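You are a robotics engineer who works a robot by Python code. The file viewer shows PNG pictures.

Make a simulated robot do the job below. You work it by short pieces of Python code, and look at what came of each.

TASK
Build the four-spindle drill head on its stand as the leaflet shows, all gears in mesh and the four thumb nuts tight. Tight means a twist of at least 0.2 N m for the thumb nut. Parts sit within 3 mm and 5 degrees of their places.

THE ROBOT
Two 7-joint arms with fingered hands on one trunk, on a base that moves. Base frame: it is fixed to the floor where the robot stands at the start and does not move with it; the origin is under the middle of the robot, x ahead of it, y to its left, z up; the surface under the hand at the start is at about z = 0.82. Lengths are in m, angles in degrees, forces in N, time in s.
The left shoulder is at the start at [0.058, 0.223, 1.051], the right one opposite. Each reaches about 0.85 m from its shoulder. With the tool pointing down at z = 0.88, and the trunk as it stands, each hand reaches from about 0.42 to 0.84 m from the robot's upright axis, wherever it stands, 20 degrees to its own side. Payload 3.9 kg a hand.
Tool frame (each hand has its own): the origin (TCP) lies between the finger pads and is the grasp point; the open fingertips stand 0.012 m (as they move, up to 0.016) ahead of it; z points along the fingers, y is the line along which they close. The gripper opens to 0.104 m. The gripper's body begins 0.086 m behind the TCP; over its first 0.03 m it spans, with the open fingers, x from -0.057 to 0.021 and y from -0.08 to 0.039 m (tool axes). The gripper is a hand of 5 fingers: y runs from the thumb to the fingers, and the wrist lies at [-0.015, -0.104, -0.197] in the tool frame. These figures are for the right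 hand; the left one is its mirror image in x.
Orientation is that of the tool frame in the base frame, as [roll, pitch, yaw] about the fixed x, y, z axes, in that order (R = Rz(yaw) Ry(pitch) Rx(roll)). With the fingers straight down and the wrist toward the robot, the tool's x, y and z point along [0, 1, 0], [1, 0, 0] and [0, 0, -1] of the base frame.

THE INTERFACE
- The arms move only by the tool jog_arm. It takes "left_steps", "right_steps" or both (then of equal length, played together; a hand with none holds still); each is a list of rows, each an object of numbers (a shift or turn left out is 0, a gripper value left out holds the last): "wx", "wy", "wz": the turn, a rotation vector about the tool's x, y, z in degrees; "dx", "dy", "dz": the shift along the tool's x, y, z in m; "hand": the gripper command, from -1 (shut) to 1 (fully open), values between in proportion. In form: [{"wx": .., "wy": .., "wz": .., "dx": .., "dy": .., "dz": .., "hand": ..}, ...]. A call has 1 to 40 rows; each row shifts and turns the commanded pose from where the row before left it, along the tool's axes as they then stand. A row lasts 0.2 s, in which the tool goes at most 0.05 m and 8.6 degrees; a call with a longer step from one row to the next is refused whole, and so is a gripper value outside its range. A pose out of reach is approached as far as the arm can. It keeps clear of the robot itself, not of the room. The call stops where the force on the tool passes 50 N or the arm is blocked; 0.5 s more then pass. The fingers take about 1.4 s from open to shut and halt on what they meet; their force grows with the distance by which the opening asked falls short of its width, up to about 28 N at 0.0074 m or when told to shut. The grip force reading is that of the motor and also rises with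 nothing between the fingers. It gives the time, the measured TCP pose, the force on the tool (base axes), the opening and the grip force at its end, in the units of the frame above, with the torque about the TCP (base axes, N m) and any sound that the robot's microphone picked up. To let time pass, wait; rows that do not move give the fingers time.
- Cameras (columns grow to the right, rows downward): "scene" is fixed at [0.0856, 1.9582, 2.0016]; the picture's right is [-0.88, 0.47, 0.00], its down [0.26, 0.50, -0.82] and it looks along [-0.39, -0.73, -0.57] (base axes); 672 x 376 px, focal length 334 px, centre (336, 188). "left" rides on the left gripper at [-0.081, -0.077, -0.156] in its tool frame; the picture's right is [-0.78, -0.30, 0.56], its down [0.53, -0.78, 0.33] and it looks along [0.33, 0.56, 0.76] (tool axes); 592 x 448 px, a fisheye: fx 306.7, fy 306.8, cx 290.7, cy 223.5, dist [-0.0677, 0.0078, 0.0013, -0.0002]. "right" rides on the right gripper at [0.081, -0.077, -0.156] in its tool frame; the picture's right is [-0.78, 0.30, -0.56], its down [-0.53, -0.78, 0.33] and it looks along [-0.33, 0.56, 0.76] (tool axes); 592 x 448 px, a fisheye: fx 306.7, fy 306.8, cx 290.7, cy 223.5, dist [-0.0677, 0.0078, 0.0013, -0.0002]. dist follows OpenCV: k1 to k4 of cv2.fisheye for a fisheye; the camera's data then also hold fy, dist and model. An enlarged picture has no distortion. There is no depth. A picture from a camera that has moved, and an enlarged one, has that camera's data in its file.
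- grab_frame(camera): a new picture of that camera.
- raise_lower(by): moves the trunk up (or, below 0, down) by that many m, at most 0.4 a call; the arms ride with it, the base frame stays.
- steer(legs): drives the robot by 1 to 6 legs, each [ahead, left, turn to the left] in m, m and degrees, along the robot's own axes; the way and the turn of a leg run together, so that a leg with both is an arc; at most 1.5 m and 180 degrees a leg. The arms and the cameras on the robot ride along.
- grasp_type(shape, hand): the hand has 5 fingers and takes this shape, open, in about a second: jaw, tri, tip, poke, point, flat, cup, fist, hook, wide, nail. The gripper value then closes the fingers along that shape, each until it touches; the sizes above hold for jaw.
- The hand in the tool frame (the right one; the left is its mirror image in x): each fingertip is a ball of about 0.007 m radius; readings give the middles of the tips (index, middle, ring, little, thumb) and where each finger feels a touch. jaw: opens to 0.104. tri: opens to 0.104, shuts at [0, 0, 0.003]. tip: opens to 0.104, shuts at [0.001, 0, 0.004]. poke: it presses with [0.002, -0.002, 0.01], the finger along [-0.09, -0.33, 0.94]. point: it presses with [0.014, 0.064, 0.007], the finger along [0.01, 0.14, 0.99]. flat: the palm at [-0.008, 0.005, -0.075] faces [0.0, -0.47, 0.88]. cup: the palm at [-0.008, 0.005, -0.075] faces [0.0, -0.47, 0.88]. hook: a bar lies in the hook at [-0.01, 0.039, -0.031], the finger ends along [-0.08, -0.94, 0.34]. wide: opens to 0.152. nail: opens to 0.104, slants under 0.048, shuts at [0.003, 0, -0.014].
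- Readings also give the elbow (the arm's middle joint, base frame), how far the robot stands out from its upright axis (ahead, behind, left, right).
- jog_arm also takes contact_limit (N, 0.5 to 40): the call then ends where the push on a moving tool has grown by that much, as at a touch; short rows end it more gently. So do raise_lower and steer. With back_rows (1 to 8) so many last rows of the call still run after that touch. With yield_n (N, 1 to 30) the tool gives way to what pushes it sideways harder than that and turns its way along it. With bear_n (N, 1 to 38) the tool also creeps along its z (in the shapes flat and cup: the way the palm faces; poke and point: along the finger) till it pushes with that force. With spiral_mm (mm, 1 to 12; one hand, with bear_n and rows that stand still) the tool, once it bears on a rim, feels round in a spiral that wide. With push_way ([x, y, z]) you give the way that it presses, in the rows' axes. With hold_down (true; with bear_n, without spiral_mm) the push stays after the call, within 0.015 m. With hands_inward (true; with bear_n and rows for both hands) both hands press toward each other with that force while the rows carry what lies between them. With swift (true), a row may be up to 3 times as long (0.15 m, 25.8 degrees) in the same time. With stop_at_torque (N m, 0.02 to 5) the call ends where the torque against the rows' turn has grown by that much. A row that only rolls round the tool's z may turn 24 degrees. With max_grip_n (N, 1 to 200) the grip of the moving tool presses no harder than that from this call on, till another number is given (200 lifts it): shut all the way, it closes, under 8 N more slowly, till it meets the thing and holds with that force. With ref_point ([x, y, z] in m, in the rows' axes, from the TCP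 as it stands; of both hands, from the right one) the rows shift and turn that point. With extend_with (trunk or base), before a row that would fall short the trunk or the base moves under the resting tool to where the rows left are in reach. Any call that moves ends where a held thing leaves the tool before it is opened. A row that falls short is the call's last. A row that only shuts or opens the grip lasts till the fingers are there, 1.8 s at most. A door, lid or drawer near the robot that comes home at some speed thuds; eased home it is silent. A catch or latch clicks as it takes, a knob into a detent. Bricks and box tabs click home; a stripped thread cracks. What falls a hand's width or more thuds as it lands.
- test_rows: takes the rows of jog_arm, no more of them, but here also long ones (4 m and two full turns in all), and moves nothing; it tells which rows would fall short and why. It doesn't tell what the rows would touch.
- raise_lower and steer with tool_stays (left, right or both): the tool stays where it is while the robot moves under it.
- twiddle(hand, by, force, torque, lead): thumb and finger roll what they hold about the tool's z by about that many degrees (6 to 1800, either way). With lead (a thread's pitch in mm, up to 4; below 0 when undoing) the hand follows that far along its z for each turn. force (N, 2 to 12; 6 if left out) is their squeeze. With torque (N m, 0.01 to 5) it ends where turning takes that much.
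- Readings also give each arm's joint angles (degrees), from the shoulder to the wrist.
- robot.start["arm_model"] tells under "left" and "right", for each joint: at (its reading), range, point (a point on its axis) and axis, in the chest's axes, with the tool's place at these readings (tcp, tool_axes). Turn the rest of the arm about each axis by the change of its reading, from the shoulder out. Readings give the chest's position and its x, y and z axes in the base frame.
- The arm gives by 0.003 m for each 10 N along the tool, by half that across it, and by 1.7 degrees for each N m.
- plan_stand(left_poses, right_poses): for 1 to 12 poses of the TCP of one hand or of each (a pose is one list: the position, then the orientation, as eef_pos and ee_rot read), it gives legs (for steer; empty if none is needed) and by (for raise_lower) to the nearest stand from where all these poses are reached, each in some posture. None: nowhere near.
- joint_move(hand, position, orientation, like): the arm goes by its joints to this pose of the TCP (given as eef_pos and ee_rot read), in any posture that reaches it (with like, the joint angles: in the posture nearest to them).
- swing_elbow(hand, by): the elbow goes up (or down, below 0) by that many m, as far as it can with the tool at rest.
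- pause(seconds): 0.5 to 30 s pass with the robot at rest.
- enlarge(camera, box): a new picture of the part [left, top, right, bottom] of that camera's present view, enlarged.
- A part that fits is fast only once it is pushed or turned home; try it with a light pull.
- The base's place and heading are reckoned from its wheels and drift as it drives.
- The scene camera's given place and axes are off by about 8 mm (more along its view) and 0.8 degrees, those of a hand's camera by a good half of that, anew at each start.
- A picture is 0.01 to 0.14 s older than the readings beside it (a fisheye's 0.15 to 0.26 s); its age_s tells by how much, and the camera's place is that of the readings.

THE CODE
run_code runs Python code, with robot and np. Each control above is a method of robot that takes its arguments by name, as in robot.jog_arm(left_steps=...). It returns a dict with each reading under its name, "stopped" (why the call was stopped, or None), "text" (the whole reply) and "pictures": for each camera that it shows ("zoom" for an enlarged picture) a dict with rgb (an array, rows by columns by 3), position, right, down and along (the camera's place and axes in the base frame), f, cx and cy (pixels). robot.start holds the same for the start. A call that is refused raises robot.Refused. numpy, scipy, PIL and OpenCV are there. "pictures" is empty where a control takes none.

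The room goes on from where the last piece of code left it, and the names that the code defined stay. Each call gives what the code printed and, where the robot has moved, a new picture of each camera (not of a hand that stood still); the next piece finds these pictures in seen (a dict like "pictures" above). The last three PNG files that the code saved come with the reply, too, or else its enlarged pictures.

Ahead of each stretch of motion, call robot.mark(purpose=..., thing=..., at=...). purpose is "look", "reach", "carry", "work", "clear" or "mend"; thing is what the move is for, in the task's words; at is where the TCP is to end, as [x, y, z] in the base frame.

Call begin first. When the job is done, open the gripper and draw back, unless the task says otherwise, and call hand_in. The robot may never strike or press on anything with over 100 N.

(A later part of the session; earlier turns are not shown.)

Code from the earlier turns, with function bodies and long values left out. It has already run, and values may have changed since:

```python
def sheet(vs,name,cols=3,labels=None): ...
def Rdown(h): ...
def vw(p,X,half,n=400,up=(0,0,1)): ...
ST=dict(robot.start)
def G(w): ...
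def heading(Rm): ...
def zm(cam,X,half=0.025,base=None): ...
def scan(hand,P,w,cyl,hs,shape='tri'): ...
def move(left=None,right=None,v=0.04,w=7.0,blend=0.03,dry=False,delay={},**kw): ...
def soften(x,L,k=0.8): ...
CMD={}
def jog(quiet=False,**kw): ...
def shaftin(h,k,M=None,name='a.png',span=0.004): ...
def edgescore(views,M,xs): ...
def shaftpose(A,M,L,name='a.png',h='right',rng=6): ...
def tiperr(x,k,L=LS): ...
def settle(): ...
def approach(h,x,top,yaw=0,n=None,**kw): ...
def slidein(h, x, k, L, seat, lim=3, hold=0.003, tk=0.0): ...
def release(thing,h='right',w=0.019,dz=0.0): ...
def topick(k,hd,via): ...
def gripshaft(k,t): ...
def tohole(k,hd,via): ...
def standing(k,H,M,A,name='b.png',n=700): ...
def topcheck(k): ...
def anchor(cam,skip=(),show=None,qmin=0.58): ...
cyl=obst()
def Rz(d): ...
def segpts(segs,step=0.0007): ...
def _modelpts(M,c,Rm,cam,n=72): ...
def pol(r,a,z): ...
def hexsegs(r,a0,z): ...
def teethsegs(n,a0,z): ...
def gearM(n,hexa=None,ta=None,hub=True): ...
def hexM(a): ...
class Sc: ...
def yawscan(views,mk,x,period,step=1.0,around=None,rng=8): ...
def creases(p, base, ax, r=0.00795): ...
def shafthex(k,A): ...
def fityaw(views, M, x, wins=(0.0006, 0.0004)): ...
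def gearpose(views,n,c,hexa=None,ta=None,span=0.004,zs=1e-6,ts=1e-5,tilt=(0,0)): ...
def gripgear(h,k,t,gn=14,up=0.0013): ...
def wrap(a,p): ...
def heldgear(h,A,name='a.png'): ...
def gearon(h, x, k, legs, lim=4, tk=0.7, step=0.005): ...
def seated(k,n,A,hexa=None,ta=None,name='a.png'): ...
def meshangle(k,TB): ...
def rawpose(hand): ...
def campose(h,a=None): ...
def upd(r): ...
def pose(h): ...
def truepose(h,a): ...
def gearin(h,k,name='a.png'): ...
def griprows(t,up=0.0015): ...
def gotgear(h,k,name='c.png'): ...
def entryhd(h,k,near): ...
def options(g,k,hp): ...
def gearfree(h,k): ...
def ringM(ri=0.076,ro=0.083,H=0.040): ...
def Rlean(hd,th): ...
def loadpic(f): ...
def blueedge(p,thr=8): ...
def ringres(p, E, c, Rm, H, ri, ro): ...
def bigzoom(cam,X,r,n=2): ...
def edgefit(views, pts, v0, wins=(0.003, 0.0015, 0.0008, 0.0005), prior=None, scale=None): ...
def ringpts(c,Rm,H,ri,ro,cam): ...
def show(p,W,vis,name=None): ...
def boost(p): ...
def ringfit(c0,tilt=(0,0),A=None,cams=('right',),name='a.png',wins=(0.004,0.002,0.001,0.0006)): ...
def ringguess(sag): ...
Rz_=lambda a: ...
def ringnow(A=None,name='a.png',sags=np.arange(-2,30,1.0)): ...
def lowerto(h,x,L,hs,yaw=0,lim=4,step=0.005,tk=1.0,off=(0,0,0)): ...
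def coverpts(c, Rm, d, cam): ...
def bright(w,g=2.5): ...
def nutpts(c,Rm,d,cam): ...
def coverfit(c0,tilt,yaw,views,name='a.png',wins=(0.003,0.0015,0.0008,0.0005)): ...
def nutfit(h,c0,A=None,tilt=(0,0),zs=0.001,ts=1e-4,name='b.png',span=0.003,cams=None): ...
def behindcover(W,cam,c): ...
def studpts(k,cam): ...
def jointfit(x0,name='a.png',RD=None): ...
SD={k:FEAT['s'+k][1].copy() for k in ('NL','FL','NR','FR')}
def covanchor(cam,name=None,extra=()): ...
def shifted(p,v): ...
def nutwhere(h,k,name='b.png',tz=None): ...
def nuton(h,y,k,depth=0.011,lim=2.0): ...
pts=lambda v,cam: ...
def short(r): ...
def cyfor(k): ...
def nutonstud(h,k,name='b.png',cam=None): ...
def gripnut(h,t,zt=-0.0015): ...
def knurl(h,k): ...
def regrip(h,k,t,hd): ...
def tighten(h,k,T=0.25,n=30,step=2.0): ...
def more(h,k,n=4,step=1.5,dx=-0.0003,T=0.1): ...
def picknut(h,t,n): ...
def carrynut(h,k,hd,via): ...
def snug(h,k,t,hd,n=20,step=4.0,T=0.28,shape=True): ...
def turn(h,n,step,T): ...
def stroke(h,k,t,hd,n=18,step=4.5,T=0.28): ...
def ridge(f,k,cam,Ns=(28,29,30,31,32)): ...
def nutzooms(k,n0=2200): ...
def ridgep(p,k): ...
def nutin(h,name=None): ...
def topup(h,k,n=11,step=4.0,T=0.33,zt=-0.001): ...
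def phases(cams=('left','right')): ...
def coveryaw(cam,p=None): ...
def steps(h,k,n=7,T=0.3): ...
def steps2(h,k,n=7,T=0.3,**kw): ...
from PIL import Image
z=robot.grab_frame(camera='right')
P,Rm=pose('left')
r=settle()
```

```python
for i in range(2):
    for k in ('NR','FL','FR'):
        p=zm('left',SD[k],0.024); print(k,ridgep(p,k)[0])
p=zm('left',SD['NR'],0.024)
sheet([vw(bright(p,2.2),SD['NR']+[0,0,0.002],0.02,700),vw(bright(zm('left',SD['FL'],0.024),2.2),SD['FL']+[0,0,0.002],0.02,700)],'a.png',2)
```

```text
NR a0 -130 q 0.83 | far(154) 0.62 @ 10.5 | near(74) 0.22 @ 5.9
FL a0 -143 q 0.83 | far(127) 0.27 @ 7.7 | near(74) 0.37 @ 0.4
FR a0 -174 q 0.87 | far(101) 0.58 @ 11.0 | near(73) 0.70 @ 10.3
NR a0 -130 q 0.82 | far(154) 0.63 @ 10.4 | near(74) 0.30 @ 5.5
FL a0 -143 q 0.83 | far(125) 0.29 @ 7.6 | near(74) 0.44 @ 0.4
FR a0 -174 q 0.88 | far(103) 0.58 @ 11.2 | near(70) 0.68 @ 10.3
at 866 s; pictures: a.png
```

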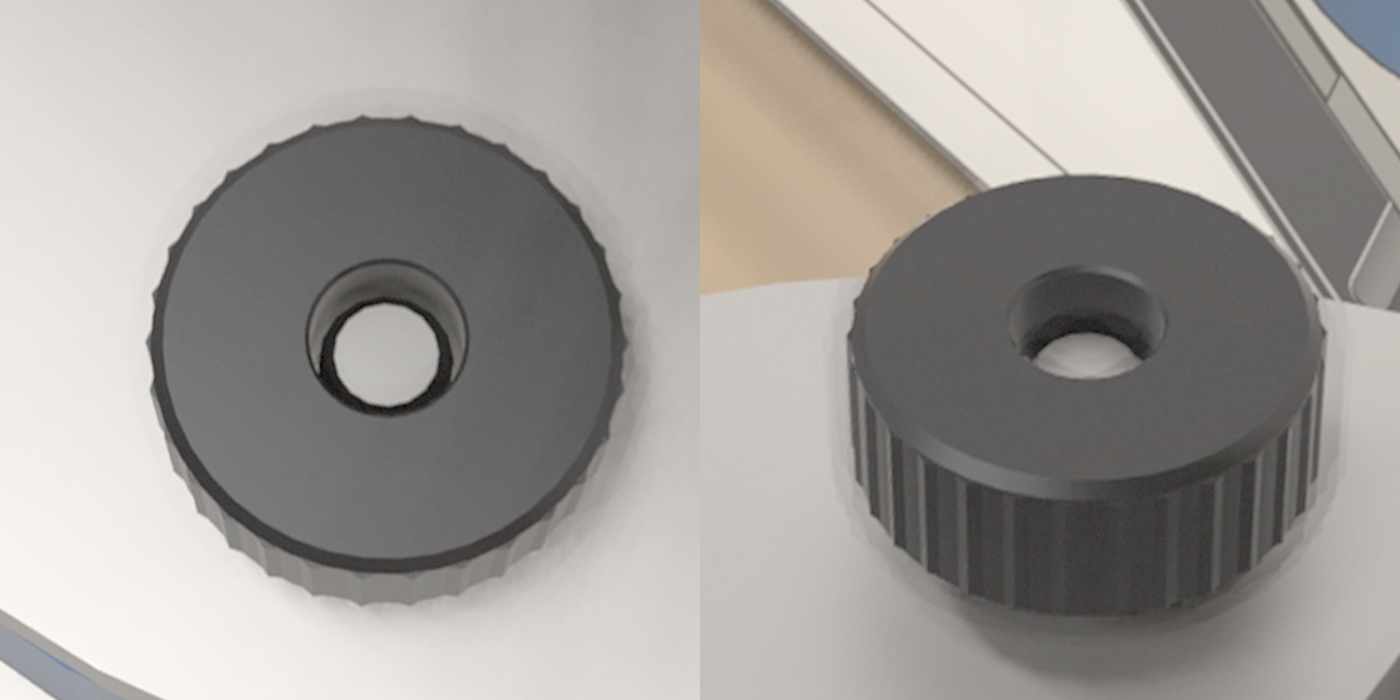

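```python
CMD.clear()
robot.mark(purpose='work',thing='thumb nut',at=pose('left')[0].tolist())
r=jog(left_steps=[dict(hand=-1.0),dict(dx=0.0)],max_grip_n=200,quiet=True)
print(r['left_force'],r.get('left_touch'),r['left_moment'],r['left_opening'],r['left_gripper_force'])
def steps3(h,k,n=7,T=0.3,others=()):
    L=[]
    for i in range(n):
        r=upd(robot.jog_arm(**{h+'_steps':[dict(wz=4.0)]*2})); m1=r[h+'_moment'][2]; r=settle(); m2=r[h+'_moment'][2]
        L.append((8*(i+1),m1,m2,r[h+'_opening'],r[h+'_gripper_force'],r[h+'_mean force'],r.get(h+'_touch'),zm(h,SD[k],0.024),{o:zm(h,SD[o],0.024) for o in others}))
        if (m1+m2)/2>T or np.hypot(*r[h+'_mean force'][:2])>6: break
    CMD.clear(); jog(**{h+'_steps':[dict(hand=G(0.037))]},quiet=True); settle()
    for a,m1,m2,w,g,F,tc_,p,O in L:
        print(a,m1,m2,w,g,F,tc_,ridgep(p,k)[0])
        for o in O: print('      ',o,ridgep(O[o],o)[0])
if np.hypot(*r['left_force'][:2])<5:
    steps3('left','FR',n=7,T=0.31,others=('NR',))
print(heading(pose('left')[1]))
phases(('left',))
```

```text
left meas-cmd mm [-0.6  0.9 -0.3] deg [0.  0.1 0.2]
[-0.9, 1.1, 0.2] [[-0.0084, 0.0111, 0.0046], [0.0062, 0.0121, 0.0023], None, None, [0.0004, -0.0132, 0.0026]] [-0.03, 0.01, 0.07] 0.0175 27.9
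    left meas-cmd mm [ 1.6 -1.2 -0.1] deg [ 0.1  0.  -0.5]
8 0.17 0.15 0.016 28.1 [-1.44, 1.33, -0.02] [[-0.0076, 0.0118, 0.0029], [0.006, 0.011, 0.003], None, None, [-0.0015, -0.0128, 0.0029]] a0 178 q 0.84 | far(62) 0.49 @ 10.0 | near(49) 0.71 @ 8.6
       NR a0 -150 q 0.82 | far(154) 0.57 @ 10.8 | near(74) 0.29 @ 3.4
16 0.07 0.08 0.0159 28.1 [-1.53, 1.53, -0.04] [[-0.006, 0.0129, 0.0037], [0.0078, 0.0106, 0.0026], None, None, [-0.0001, -0.0135, 0.0032]] a0 171 q 0.85 | far(58) 0.56 @ 8.5 | near(51) 0.72 @ 8.6
       NR a0 -178 q 0.79 | far(154) 0.58 @ 10.8 | near(74) 0.25 @ 3.6
24 0.2 0.18 0.0161 27.6 [0.24, 2.48, 0.07] [[-0.0053, 0.0133, 0.0039], [0.0076, 0.0101, 0.0027], None, None, [-0.0009, -0.0131, 0.0025]] a0 163 q 0.77 | far(53) 0.53 @ 8.3 | near(45) 0.73 @ 7.4
       NR a0 148 q 0.83 | far(149) 0.57 @ 10.5 | near(74) 0.24 @ 3.1
32 0.27 0.22 0.0161 27.9 [-0.06, 0.9, -0.05] [[-0.0052, 0.0116, 0.0054], [0.007, 0.0105, 0.0037], None, None, [0.0, -0.0129, 0.0028]] a0 154 q 0.81 | far(55) 0.48 @ 2.7 | near(52) 0.73 @ 2.2
       NR a0 119 q 0.85 | far(154) 0.61 @ 10.6 | near(74) 0.15 @ 2.9
40 0.31 0.33 0.0161 28.3 [-1.27, 1.05, -0.36] [[-0.0048, 0.0135, 0.0044], [0.0076, 0.0111, 0.0028], None, None, [0.0013, -0.0128, 0.003]] a0 146 q 0.85 | far(54) 0.29 @ 10.6 | near(50) 0.72 @ 8.5
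       NR a0 102 q 0.85 | far(154) 0.64 @ 10.9 | near(74) 0.23 @ 4.1
-78.21640730049668
878.3 NL left a0 -125 q 0.77 | far(154) 0.64 @ 7.7 | near(74) 0.02 @ 9.3
878.3 FL left a0 -169 q 0.89 | far(154) 0.45 @ 8.2 | near(72) 0.48 @ 9.1
878.3 NR left a0 101 q 0.84 | far(154) 0.64 @ 10.9 | near(74) 0.13 @ 6.1
878.3 FR left a0 146 q 0.88 | far(96) 0.39 @ 10.4 | near(67) 0.70 @ 9.5
at 878 s; pictures: scene, left, 3241_zoom.png, 3244_zoom.png, 3247_zoom.png
```

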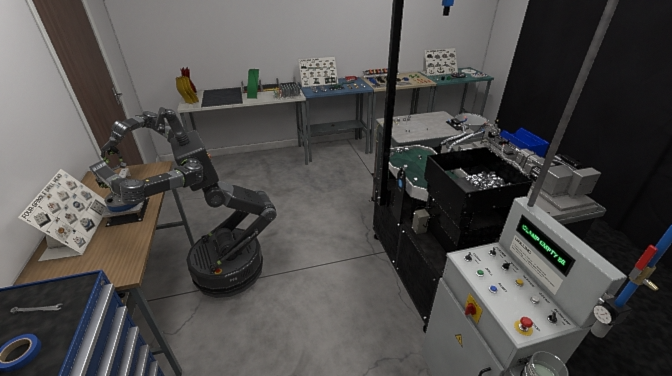

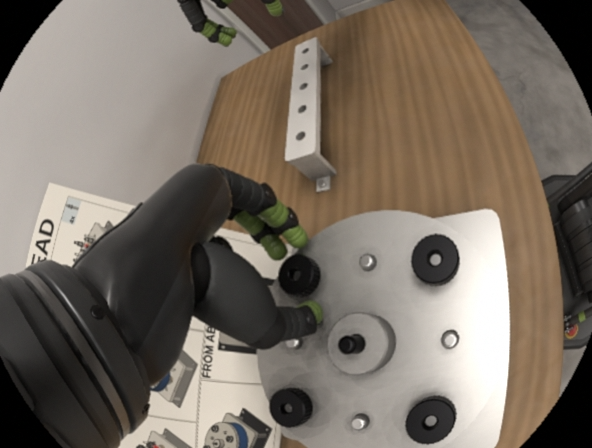

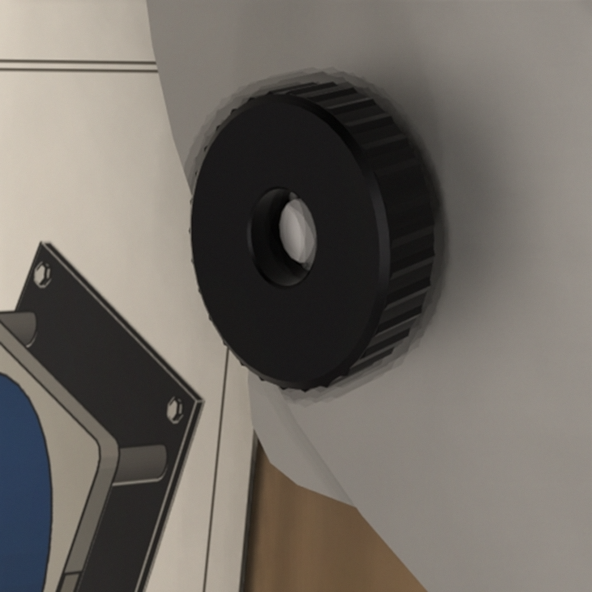

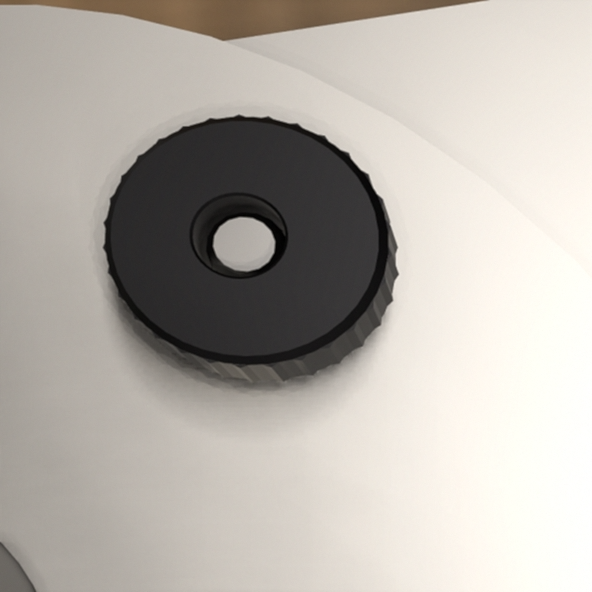

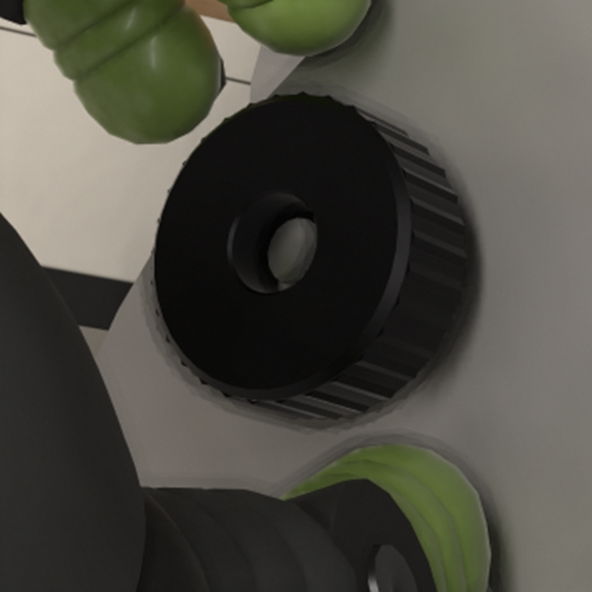

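```python
C={}
for k in SD:
    x,t=nutfit('left',SD[k]+[0,0,0.0042],zs=0.0005,span=0.006,name=None); C[k]=x[:3]
A_=np.array([SD[k][:2] for k in SD]); B_=np.array([C[k][:2] for k in SD])
a=A_-A_.mean(0); b=B_-B_.mean(0)
print('yaw change',np.degrees(np.arctan2((a[:,0]*b[:,1]-a[:,1]*b[:,0]).sum(),(a*b).sum())),'shift',(B_-A_).mean(0)*1000)
for k in SD:
    try: print(k,nutonstud('left',k))
    except Exception as e: print(k,e)
P,Rm=pose('left')
for k in ('NR','NL','FL'):
    scan('left',SD[k]+[0,0,0.002],0.037,cyfor(k),list(range(40,-121,-10)),'tri')
```

```text
nut top [0.4071 0.1165 0.948 ] tilt [0. 0.] q 0.79 150 in tool [ -43.17 -116.22   -2.65]
nut top [0.494  0.0972 0.9452] tilt [0. 0.] q 0.85 155 in tool [ 37.93 -79.58  -0.04]
nut top [0.3876 0.0309 0.9481] tilt [-0.  0.] q 0.83 148 in tool [-79.78 -36.45  -2.32]
nut top [0.474  0.0108 0.9456] tilt [-0.  0.] q 0.85 156 in tool [0.72 0.92 0.02]
yaw change -0.05377200557658816 shift [ 0.3959 -3.2567]
left cover anchor [ 1.33  2.46 -1.03] q 0.84 130
NL nut top - stud top [ 0.3  -0.27  2.54] tilt [-1.2  1.5] q 0.69 in tool [ -44.04 -116.96   -2.06]
NL (array([ 0.4075,  0.1195,  0.9464, -0.0217,  0.0264]), array([-0.044 , -0.117 , -0.0021]))
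left cover anchor [ 1.35  2.42 -1.15] q 0.85 130
FL nut top - stud top [-0.13 -0.43  2.91] tilt [-2.4 -1.6] q 0.73 in tool [ 35.5  -80.27  -2.74]
FL (array([ 0.4928,  0.0998,  0.9467, -0.042 , -0.0286]), array([ 0.0355, -0.0803, -0.0027]))
left cover anchor [ 1.33  2.49 -1.08] q 0.87 131
NR nut top - stud top [0.84 0.08 4.61] tilt [-2.5 -2.6] q 0.77 in tool [-80.11 -37.17  -3.75]
NR (array([ 0.3884,  0.0341,  0.9484, -0.0435, -0.0462]), array([-0.0801, -0.0372, -0.0038]))
left cover anchor [ 1.35  2.43 -1.07] q 0.84 130
FR nut top - stud top [ 0.13 -0.1   3.66] tilt [1.1 1.9] q 0.78 in tool [-0.85 -0.54 -2.98]
FR (array([0.4735, 0.0143, 0.9475, 0.0192, 0.0331]), array([-0.0009, -0.0005, -0.003 ]))
left 40:-0 30:-3 20:-4 10:-3 0:2 -10:4 -20:6 -30:3 -40:3 -50:5 -60:9 -70:11 -80:8 -90:6 -100:6 -110:8 -120:9
left 40:11 30:8 20:5 10:4 0:5 -10:4 -20:3 -30:2 -40:-1 -50:-0 -60:-3 -70:-4 -80:-3 -90:2 -100:4 -110:6 -120:3
left 40:3 30:2 20:4 10:7 0:9 -10:7 -20:6 -30:7 -40:9 -50:11 -60:8 -70:5 -80:4 -90:5 -100:4 -110:3 -120:2
at 878 s; pictures: b.png
```

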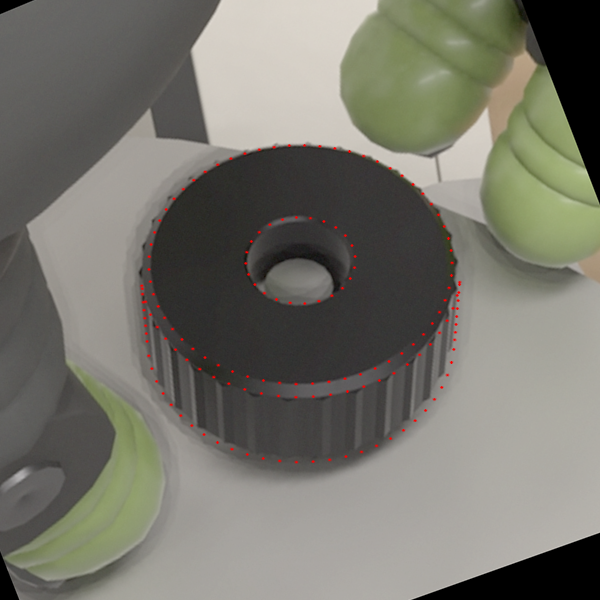

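```python
CMD.clear()
P,Rm=pose('left')
k='NR'; R1=Rdown(-58); Ph=SD[k]+[0.0005,-0.0005,0.021]
robot.mark(purpose='reach',thing='thumb nut',at=(SD[k]+[0,0,0.002]).tolist())
r=move(left=[(P+[0,0,0.022],Rm,G(0.037)),(P+[-0.012,0,0.045],Rdown(-74),G(0.037)),(Ph+[0.012,-0.003,0.024],Rdown(-61),G(0.037)),(Ph,R1,G(0.037))],v=0.025,w=6,blend=0.012,quiet=True)
r=settle(); print(r['left_mean force'],r.get('left_touch'),r['left_moment'],heading(pose('left')[1]))
x,t=nutfit('left',SD[k]+[0,0,0.0042],zs=0.0015,span=0.006)
phases(('left',))
```

```text
left meas-cmd mm [ 0.5  0.2 -0.6] deg [ 0.4 -0.1  0.1]
[-0.13, 0.39, 0.46] None [-0.03, -0.02, -0.03] -57.92519059419009
nut top [0.3884 0.0312 0.9459] tilt [-0.  0.] q 0.81 156 in tool [-1.73  1.98 18.17]
880.8 NL left a0 -156 q 0.82 | far(154) 0.61 @ 7.8 | near(69) 0.28 @ 11.3
880.8 NR left a0 166 q 0.80 | far(154) 0.54 @ 10.4 | near(74) 0.62 @ 10.5
at 881 s; pictures: scene, left, b.png
```

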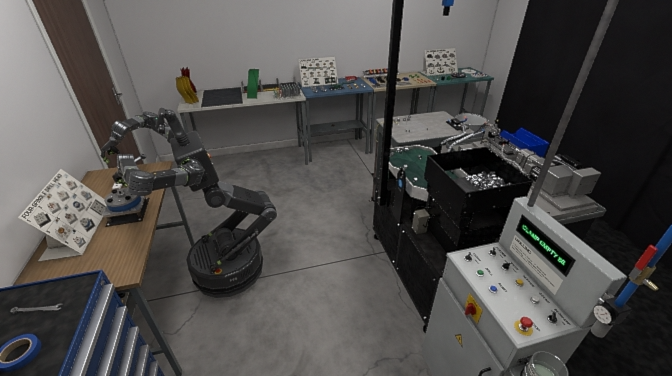

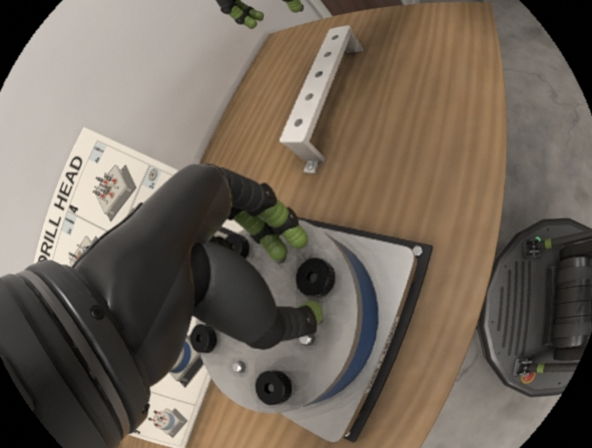

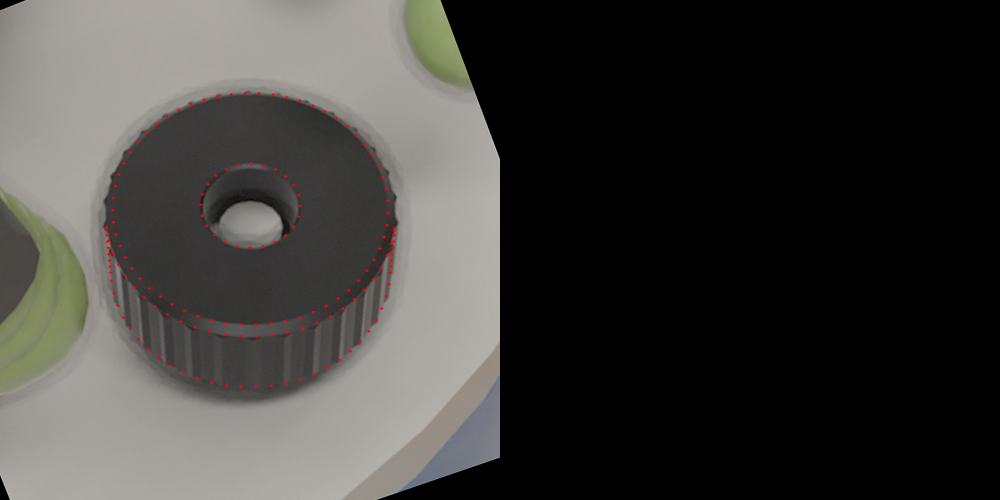

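```python
def down(h,k,t,tg=(0.0008,0.0003,-0.0005)):
    d=t-np.array(tg); P,Rm=pose(h)
    robot.mark(purpose='reach',thing='thumb nut',at=(P+Rm@d).tolist()); CMD.clear()
    jog(**{h+'_steps':[dict(dx=float(d[0]*a),dy=float(d[1]*a),dz=float(d[2]*b)) for a,b in ((0.6,0.2),(0.4,0.3),(0,0.3),(0,0.2))]},quiet=True)
    r=settle(); print(r[h+'_mean force'],r.get(h+'_touch'))
    return nutfit(h,SD[k]+[0,0,0.0042],zs=0.0015,span=0.006)[1]
def gripturn(h,k,n,T,others=()):
    robot.mark(purpose='work',thing='thumb nut',at=pose(h)[0].tolist()); CMD.clear()
    r=jog(**{h+'_steps':[dict(hand=-1.0),dict(dx=0.0)]},max_grip_n=200,quiet=True)
    print(r[h+'_force'],r.get(h+'_touch'),r[h+'_moment'],r[h+'_opening'],r[h+'_gripper_force'])
    if np.hypot(*r[h+'_force'][:2])<5: steps3(h,k,n=n,T=T,others=others)
    print(heading(pose(h)[1])); phases((h,))
t=down('left','NR',t)
if abs(t[0]-0.0008)<0.0011 and abs(t[1]-0.0003)<0.0013 and -0.002<t[2]<0.001:
    gripturn('left','NR',7,0.32,others=('NL',))
```

```text
left meas-cmd mm [-0.2 -1.1  1. ] deg [-0.1  0.1 -0.1]
[-0.07, -0.42, -0.22] None
nut top [0.3891 0.0303 0.9461] tilt [-0.  0.] q 0.83 156 in tool [1.47 0.52 0.47]
    left meas-cmd mm [ 0. -0.  0.] deg [ 0. -0. -0.]
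[0.2, -0.4, -0.5] [[-0.0053, 0.0107, 0.0036], [0.0071, 0.0109, 0.0027], None, None, [-0.0006, -0.0141, 0.0031]] [-0.04, -0.05, -0.02] 0.0193 19.8
    left meas-cmd mm [ 1.1 -0.4 -0.8] deg [ 0.   0.1 -0.6]
8 0.02 0.07 0.0153 27.8 [0.37, 1.37, 0.02] [[-0.0096, 0.0102, 0.0045], [0.008, 0.0096, 0.0032], None, None, [-0.0011, -0.0138, 0.0021]] a0 159 q 0.83 | far(62) 0.46 @ 10.6 | near(50) 0.71 @ 10.0
       NL a0 -160 q 0.83 | far(154) 0.57 @ 8.1 | near(69) 0.35 @ 11.6
16 0.05 0.16 0.0158 28.0 [-0.33, 1.18, -0.19] [[-0.0059, 0.0105, 0.0036], [0.0071, 0.0096, 0.0035], None, None, [-0.0017, -0.0133, 0.0017]] a0 151 q 0.83 | far(45) 0.51 @ 9.9 | near(52) 0.67 @ 9.5
       NL a0 -165 q 0.84 | far(154) 0.52 @ 8.2 | near(74) 0.36 @ 10.2
24 0.16 0.2 0.0158 28.2 [-0.82, 0.23, 0.27] [[-0.0059, 0.0113, 0.0039], [0.007, 0.0108, 0.0031], None, None, [-0.001, -0.0125, 0.0026]] a0 144 q 0.86 | far(50) 0.46 @ 3.8 | near(47) 0.69 @ 2.8
       NL a0 -171 q 0.81 | far(154) 0.56 @ 8.1 | near(74) 0.49 @ 8.7
32 0.34 0.36 0.016 28.0 [-2.12, -0.01, 0.28] [[-0.0058, 0.0114, 0.0047], [0.0075, 0.0109, 0.003], None, None, [0.0008, -0.0136, 0.0021]] a0 136 q 0.85 | far(52) 0.45 @ 7.9 | near(44) 0.69 @ 7.1
       NL a0 -176 q 0.85 | far(154) 0.51 @ 7.6 | near(74) 0.26 @ 8.1
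-89.82296573627335
891.9 NL left a0 -177 q 0.85 | far(154) 0.51 @ 8.0 | near(74) 0.33 @ 7.6
891.9 FL left a0 176 q 0.83 | far(154) 0.19 @ 8.4 | near(74) 0.35 @ 1.6
891.9 NR left a0 135 q 0.85 | far(95) 0.51 @ 7.6 | near(68) 0.65 @ 7.1
at 892 s; pictures: scene, left, b.png
```

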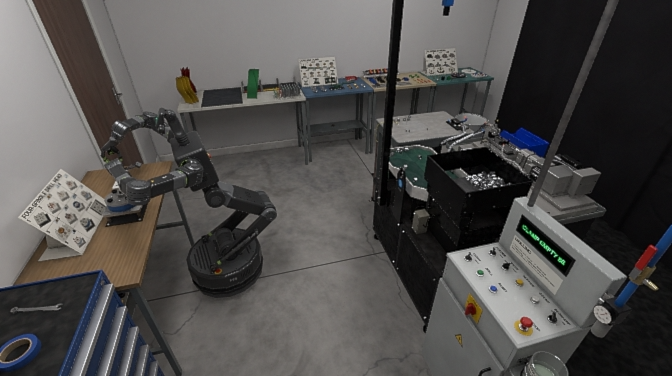

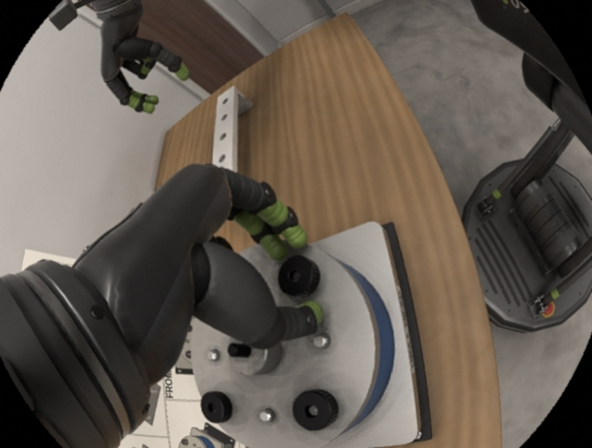

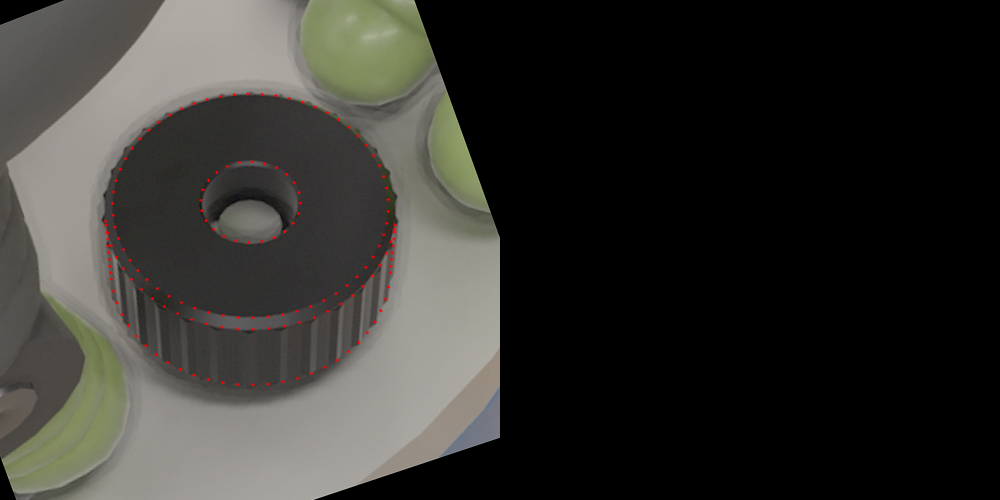

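```python
print(cyl)
CMD.clear()
P,Rm=pose('left')
k='FL'; R1=Rdown(-8); Ph=SD[k]+[0.001,0.0,0.021]
robot.mark(purpose='reach',thing='thumb nut',at=(SD[k]+[0,0,0.002]).tolist())
r=move(left=[(P+[0,0,0.024],Rm,G(0.037)),(P+[0.004,0.003,0.055],Rdown(-82),G(0.037)),(Ph+[-0.008,-0.004,0.036],Rdown(-14),G(0.037)),(Ph,R1,G(0.037))],v=0.025,w=7,blend=0.012,quiet=True)
r=settle(); print(r['left_mean force'],r.get('left_touch'),r['left_moment'],heading(pose('left')[1]))
x,t=nutfit('left',SD[k]+[0,0,0.0042],zs=0.0015,span=0.006)
phases(('left',))
```

```text
{'FL': (np.float64(0.4929581712591787), np.float64(0.10022217812328749), 0.004, np.float64(0.9470281787018526)), 'NL': (np.float64(0.4071575294143547), np.float64(0.1197733893138054), 0.004, np.float64(0.9470281787018526)), 'NR': (np.float64(0.38760631822383673), np.float64(0.033972747468981386), 0.004, np.float64(0.9470281787018526)), 'FR': (np.float64(0.4734069600686608), np.float64(0.014421536278463473), 0.004, np.float64(0.9470281787018526)), 'drive': (np.float64(0.44028224474150773), np.float64(0.06709746279613443), 0.005, np.float64(0.9650281787018525)), 'F': (np.float64(0.4890362181125702), np.float64(0.05598799777047121), 0.005, np.float64(0.9385281787018526)), 'N': (np.float64(0.39152827137044527), np.float64(0.07820692782179765), 0.005, np.float64(0.9385281787018526)), 'L': (np.float64(0.45139170976717097), np.float64(0.1158514361671969), 0.005, np.float64(0.9385281787018526)), 'R': (np.float64(0.4291727797158445), np.float64(0.018343489425071975), 0.005, np.float64(0.9385281787018526))}
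    left meas-cmd mm [2.5 3.2 0.7] deg [ 0.  -0.3 -0.2]
[-0.02, 0.31, -0.31] None [-0.01, -0.02, -0.03] -8.228980428261767
nut top [0.4943 0.1008 0.947 ] tilt [0. 0.] q 0.84 154 in tool [-2.72 -1.67 18.76]
896.0 NL left a0 -93 q 0.82 | far(154) 0.66 @ 8.1 | near(74) 0.14 @ 9.0
896.0 FL left a0 -144 q 0.81 | far(154) 0.56 @ 8.1 | near(74) 0.59 @ 8.7
896.0 NR left a0 6 q 0.81 | far(108) 0.60 @ 7.4 | near(74) 0.06 @ 9.3
896.0 FR left a0 163 q 0.88 | far(154) 0.51 @ 10.2 | near(74) 0.16 @ 4.1
at 896 s; pictures: scene, left, b.png
```

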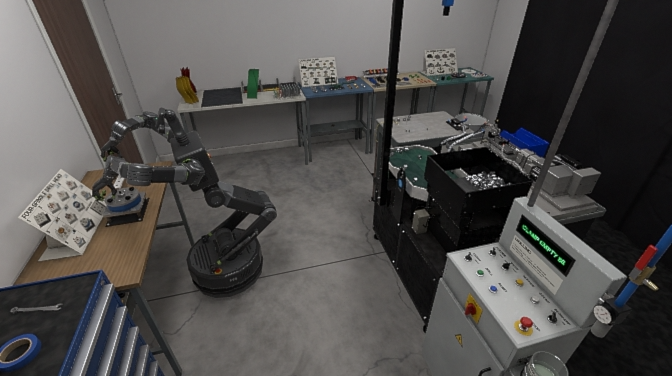

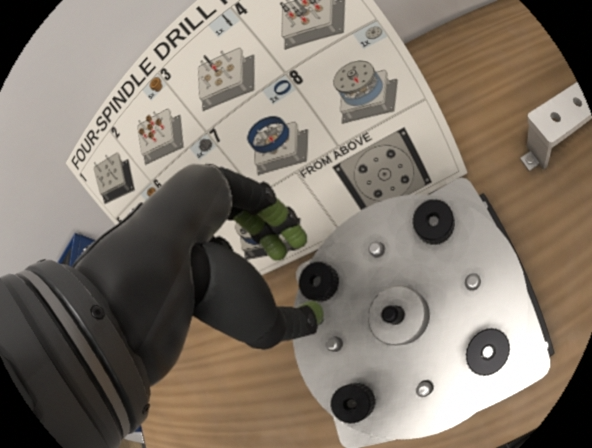

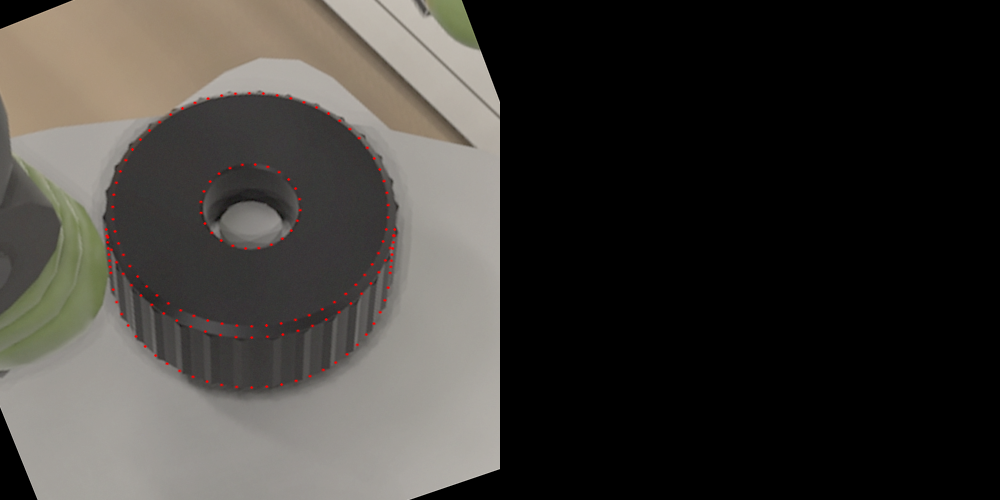

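```python
print(ST['clock'],pose('left')[0],heading(pose('left')[1]))
x,t=nutfit('left',SD['FL']+[0,0,0.0042],zs=0.0015,span=0.006,name=None)
assert 0.012<t[2]<0.025 and np.abs(t[:2]).max()<0.006
t=down('left','FL',t)
if abs(t[0]-0.0008)<0.0011 and abs(t[1]-0.0003)<0.0013 and -0.002<t[2]<0.001:
    gripturn('left','FL',7,0.32,others=('FR',))
```

```text
896.0 [0.4962 0.1032 0.9658] -8.228980428261767
nut top [0.4944 0.1008 0.9469] tilt [0. 0.] q 0.85 154 in tool [-2.66 -1.59 18.94]
    left meas-cmd mm [-0.9 -1.7 -1.1] deg [-0.1  0.  -0.1]
[-0.08, 0.04, -0.02] None
nut top [0.4941 0.0998 0.9461] tilt [0. 0.] q 0.84 154 in tool [ 1.63  0.86 -0.58]
    left meas-cmd mm [ 0.4  1.  -0.9] deg [0.  0.1 0.1]
[-3.6, -2.7, 0.4] [[-0.0063, 0.0124, 0.0041], [0.0078, 0.0111, 0.0033], None, None, [0.0003, -0.0125, 0.0028]] [-0.03, -0.01, -0.03] 0.0165 27.8
    left meas-cmd mm [-1.8 -1.5  0.8] deg [ 0.1  0.1 -0.5]
8 0.06 0.14 0.0155 28.2 [-2.13, 0.05, 0.01] [[-0.0081, 0.0119, 0.0036], [0.0069, 0.011, 0.0036], None, None, [-0.0015, -0.0127, 0.0031]] a0 -151 q 0.81 | far(55) 0.37 @ 6.0 | near(49) 0.67 @ 7.8
       FR a0 160 q 0.80 | far(136) 0.51 @ 9.9 | near(74) 0.35 @ 10.2
16 0.18 0.16 0.0151 28.1 [-0.88, 1.42, 0.11] [[-0.0074, 0.0113, 0.0045], [0.0084, 0.0101, 0.0032], None, None, [-0.0013, -0.014, 0.0038]] a0 -160 q 0.81 | far(51) 0.03 @ 3.0 | near(46) 0.68 @ 7.0
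       FR a0 152 q 0.82 | far(143) 0.65 @ 10.0 | near(74) 0.38 @ 8.8
24 0.26 0.28 0.0152 28.3 [1.12, 2.48, 0.48] [[-0.0091, 0.0106, 0.004], [0.0077, 0.0098, 0.0025], None, None, [-0.0013, -0.0129, 0.0036]] a0 -168 q 0.82 | far(55) 0.53 @ 6.7 | near(43) 0.67 @ 6.5
       FR a0 146 q 0.79 | far(154) 0.60 @ 10.3 | near(74) 0.49 @ 7.8
32 0.36 0.34 0.0151 27.9 [0.76, 2.22, 0.42] [[-0.0089, 0.0114, 0.0039], [0.0071, 0.0098, 0.0033], None, None, [-0.0018, -0.0131, 0.0031]] a0 -175 q 0.76 | far(58) 0.37 @ 1.3 | near(52) 0.70 @ 0.7
       FR a0 141 q 0.79 | far(154) 0.43 @ 9.9 | near(74) 0.35 @ 7.9
-39.91225763904234
906.8 NL left a0 -135 q 0.88 | far(154) 0.64 @ 8.1 | near(74) 0.31 @ 1.1
906.8 FL left a0 -175 q 0.88 | far(102) 0.47 @ 1.9 | near(74) 0.70 @ 1.6
906.8 NR left a0 99 q 0.82 | far(154) 0.65 @ 8.0 | near(74) 0.15 @ 5.1
906.8 FR left a0 141 q 0.81 | far(154) 0.49 @ 10.1 | near(74) 0.28 @ 7.8
at 907 s; pictures: scene, left, b.png
```

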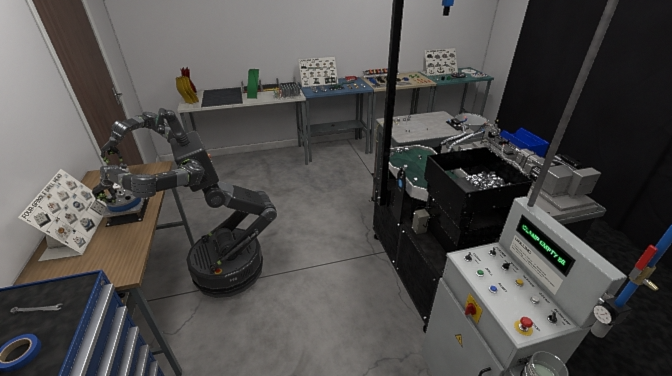

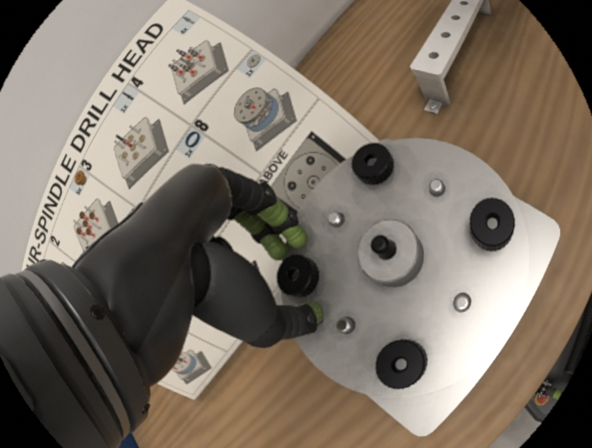

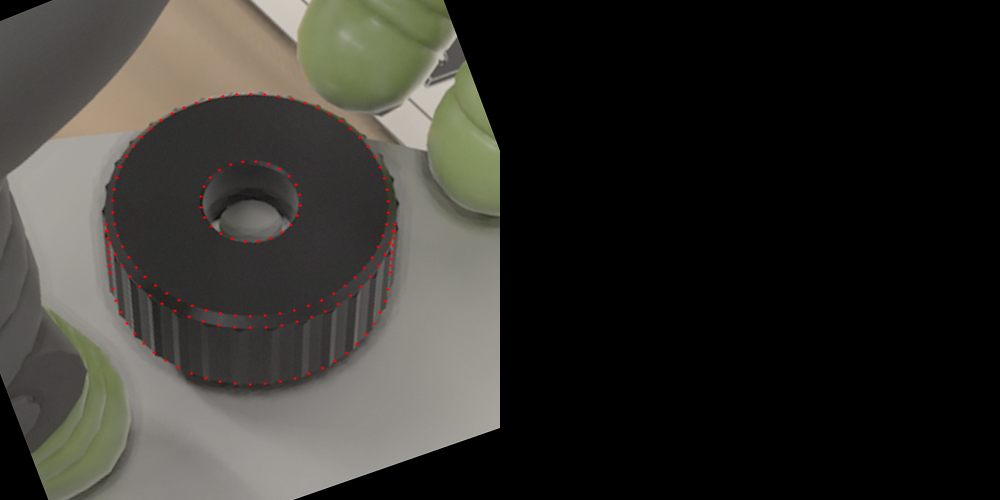

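```python
CMD.clear()
P,Rm=pose('left')
k='NL'; R1=Rdown(24); Ph=SD[k]+[0.001,0.0,0.021]
robot.mark(purpose='reach',thing='thumb nut',at=(SD[k]+[0,0,0.002]).tolist())
r=move(left=[(P+[0,0,0.022],Rm,G(0.037)),(P+[-0.008,0.002,0.045],Rdown(-32),G(0.037)),(Ph+[0.008,-0.002,0.026],Rdown(18),G(0.037)),(Ph,R1,G(0.037))],v=0.025,w=7,blend=0.012,quiet=True)
r=settle(); print(r['left_mean force'],r.get('left_touch'),r['left_moment'],heading(pose('left')[1]))
x,t=nutfit('left',SD[k]+[0,0,0.0042],zs=0.0015,span=0.006)
phases(('left',))
assert 0.012<t[2]<0.025 and np.abs(t[:2]).max()<0.006
t=down('left','NL',t)
if abs(t[0]-0.0008)<0.0011 and abs(t[1]-0.0003)<0.0013 and -0.002<t[2]<0.001:
    gripturn('left','NL',6,0.32,others=('NR',))
```

```text
left meas-cmd mm [1.6 1.6 0.4] deg [-0.2  0.1 -0. ]
[0.11, 0.13, -0.09] None [-0.01, 0.04, 0.0] 23.92651366925266
nut top [0.4079 0.1208 0.9475] tilt [0. 0.] q 0.77 132 in tool [ 0.33 -1.98 17.95]
910.2 NL left a0 -111 q 0.80 | far(154) 0.65 @ 7.9 | near(61) 0.63 @ 7.9
910.2 FL left a0 -146 q 0.78 | far(146) 0.40 @ 2.2 | near(74) 0.24 @ 5.8
910.2 NR left a0 -137 q 0.82 | far(154) 0.58 @ 7.8 | near(74) 0.24 @ 0.5
910.2 FR left a0 180 q 0.82 | far(154) 0.64 @ 10.1 | near(74) 0.43 @ 11.2
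    left meas-cmd mm [-1.9 -0.6 -0.9] deg [-0.  0. -0.]
[0.05, 0.19, 0.22] None
nut top [0.4084 0.1215 0.9467] tilt [0. 0.] q 0.85 156 in tool [0.87 0.73 0.18]
    left meas-cmd mm [-1.6 -1.9 -0.5] deg [-0.2  0.1  0. ]
[-1.2, -1.7, -0.5] [[-0.0067, 0.0127, 0.0038], [0.0067, 0.0123, 0.0033], None, None, [0.0002, -0.0132, 0.0033]] [-0.02, 0.0, -0.01] 0.0158 27.7
    left meas-cmd mm [-1.2 -1.6  0.6] deg [0.  0.2 0.2]
8 0.13 0.12 0.0154 28.0 [-1.81, 1.82, 0.51] [[-0.0068, 0.0116, 0.0035], [0.0062, 0.0111, 0.0038], None, None, [-0.0022, -0.0137, 0.0038]] a0 -120 q 0.73 | far(50) 0.61 @ 7.4 | near(43) 0.70 @ 7.0
       NR a0 -162 q 0.87 | far(154) 0.54 @ 7.5 | near(74) 0.29 @ 1.9
16 0.26 0.27 0.0157 28.1 [-0.97, 1.47, 2.41] [[-0.0073, 0.0132, 0.0045], [0.0083, 0.0109, 0.0027], None, None, [-0.0017, -0.0132, 0.0025]] a0 -128 q 0.75 | far(49) 0.29 @ 4.0 | near(47) 0.66 @ 5.6
       NR a0 -175 q 0.85 | far(154) 0.55 @ 7.8 | near(74) 0.07 @ 2.0
24 0.06 0.17 0.0055 27.9 [12.88, 7.96, 0.05] [[-0.0104, 0.0073, 0.0041], None, None, None, [0.0076, 0.0038, -0.0001]] a0 -135 q 0.81 | far(18) 0.71 @ 1.5 | near(74) 0.62 @ 1.2
       NR a0 171 q 0.86 | far(154) 0.55 @ 7.8 | near(74) 0.02 @ 7.4
0.3550903311781107
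920.5 NL left a0 -135 q 0.81 | far(115) 0.50 @ 1.5 | near(67) 0.50 @ 1.4
920.5 FL left a0 -160 q 0.79 | far(53) 0.43 @ 2.0 | near(74) 0.26 @ 9.6
920.5 NR left a0 173 q 0.87 | far(154) 0.56 @ 7.7 | near(74) 0.10 @ 4.9
920.5 FR left a0 169 q 0.81 | far(122) 0.60 @ 9.6 | near(74) 0.17 @ 10.1
at 920 s; pictures: scene, left, b.png
```

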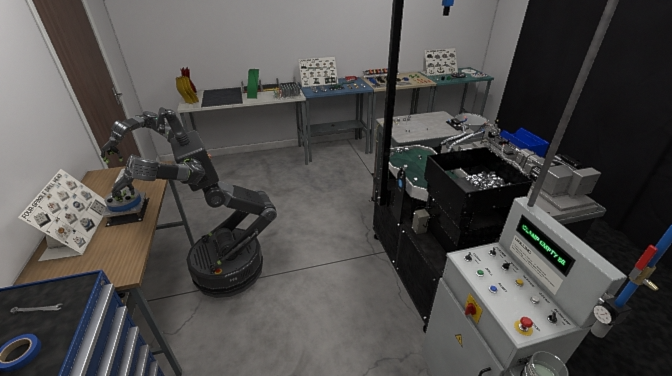

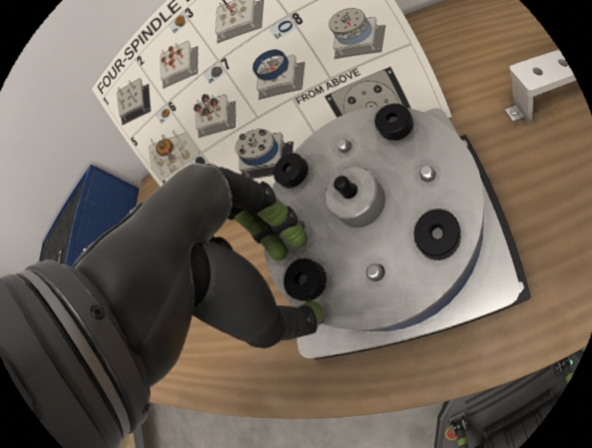

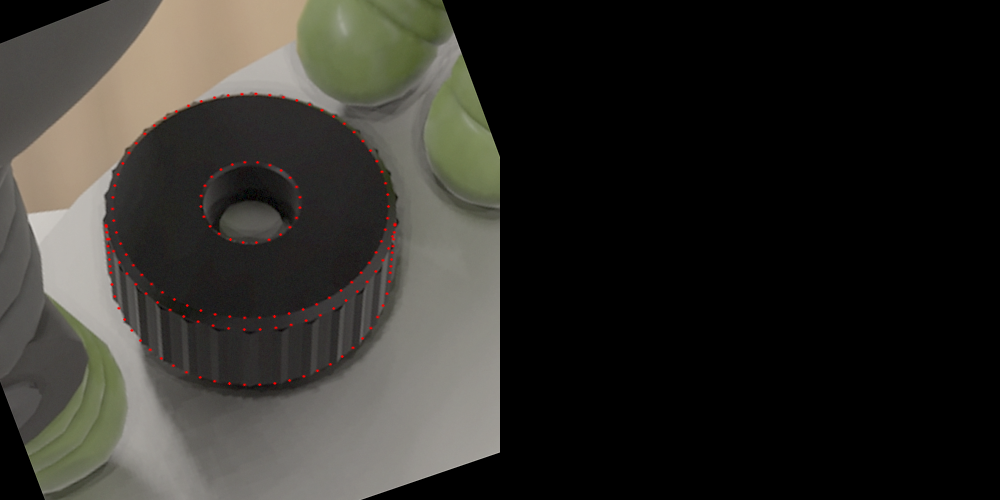

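```python
before=np.array(Image.open('b.png').convert('RGB'))[:,:500]
print({k:v for k,v in ST.items() if k in('left_mean force','left_moment','left_opening')})
x,t=nutfit('left',SD['NL']+[0,0,0.0042],zs=0.0015,span=0.006,name=None)
import cv2
ims=[]
for k in ('NL','NR'):
    acc=[]
    for i in range(4):
        p=zm('left',SD[k]+[0,0,0.003],0.018); acc.append(p['rgb'].astype(float))
    a=np.mean(acc,0); ims.append(cv2.resize(np.clip((a.mean(2)-5)*4.5,0,255).astype(np.uint8),(700,700),interpolation=cv2.INTER_CUBIC))
ims.append(cv2.resize(np.clip((before.mean(2)-15)*4,0,255).astype(np.uint8),(700,700),interpolation=cv2.INTER_CUBIC))
Image.fromarray(np.hstack(ims)).save('a.png')
```

```text
{'left_moment': [-0.03, -0.01, -0.04], 'left_opening': 0.0376, 'left_mean force': [-0.36, 0.55, -0.08]}
nut top [0.4088 0.1196 0.9481] tilt [-0.  0.] q 0.82 151 in tool [-2.27 -3.98 -0.57]
at 920 s; pictures: none, as the robot has not moved
```

```python
Image.fromarray(np.hstack(ims)).convert('RGB').resize((1800,600)).save('d.png')
import os; print(os.getcwd())
```

```text
/workdir/runs/start0
at 920 s; pictures: d.png
```

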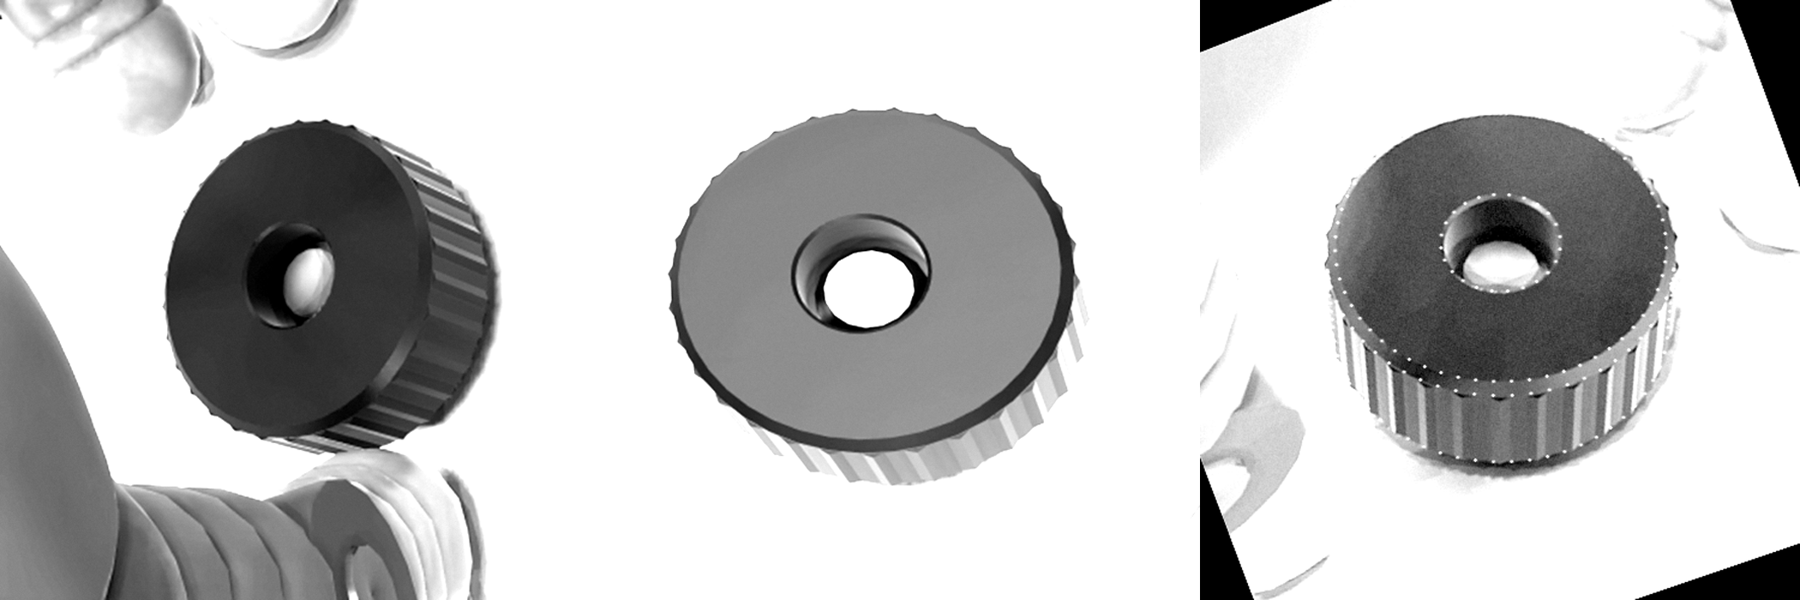

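```python
CMD.clear()
P,Rm=pose('left')
robot.mark(purpose='mend',thing='thumb nut',at=(P+Rm@[-0.0015,-0.0022,0]).tolist())
jog(left_steps=[dict(dx=-0.0015,dy=-0.0022),dict(wz=-3.0),dict(wz=-6.0),dict(wz=-6.0),dict(wz=-4.0)],quiet=True)
r=settle(); print(r['left_mean force'],r.get('left_touch'),r['left_moment'],heading(pose('left')[1]))
x,t=nutfit('left',SD['NL']+[0,0,0.0042],zs=0.0015,span=0.006)
phases(('left',))
```

```text
left meas-cmd mm [-4.9 -2.5 -1.7] deg [-0.4  0.3 -0.3]
[-0.08, -0.32, -0.16] None [0.04, 0.0, 0.02] 18.959858668076876
nut top [0.4077 0.1211 0.9463] tilt [0. 0.] q 0.82 156 in tool [ 2.08  2.99 -0.98]
922.3 NL left a0 -117 q 0.82 | far(69) 0.61 @ 0.3 | near(40) 0.70 @ 1.5
922.3 FL left a0 -149 q 0.77 | far(77) 0.41 @ 0.8 | near(74) 0.06 @ 10.1
922.3 NR left a0 -152 q 0.84 | far(154) 0.54 @ 7.8 | near(74) 0.21 @ 2.4
922.3 FR left a0 179 q 0.82 | far(123) 0.58 @ 10.1 | near(74) 0.44 @ 11.2
at 922 s; pictures: scene, left, b.png
```

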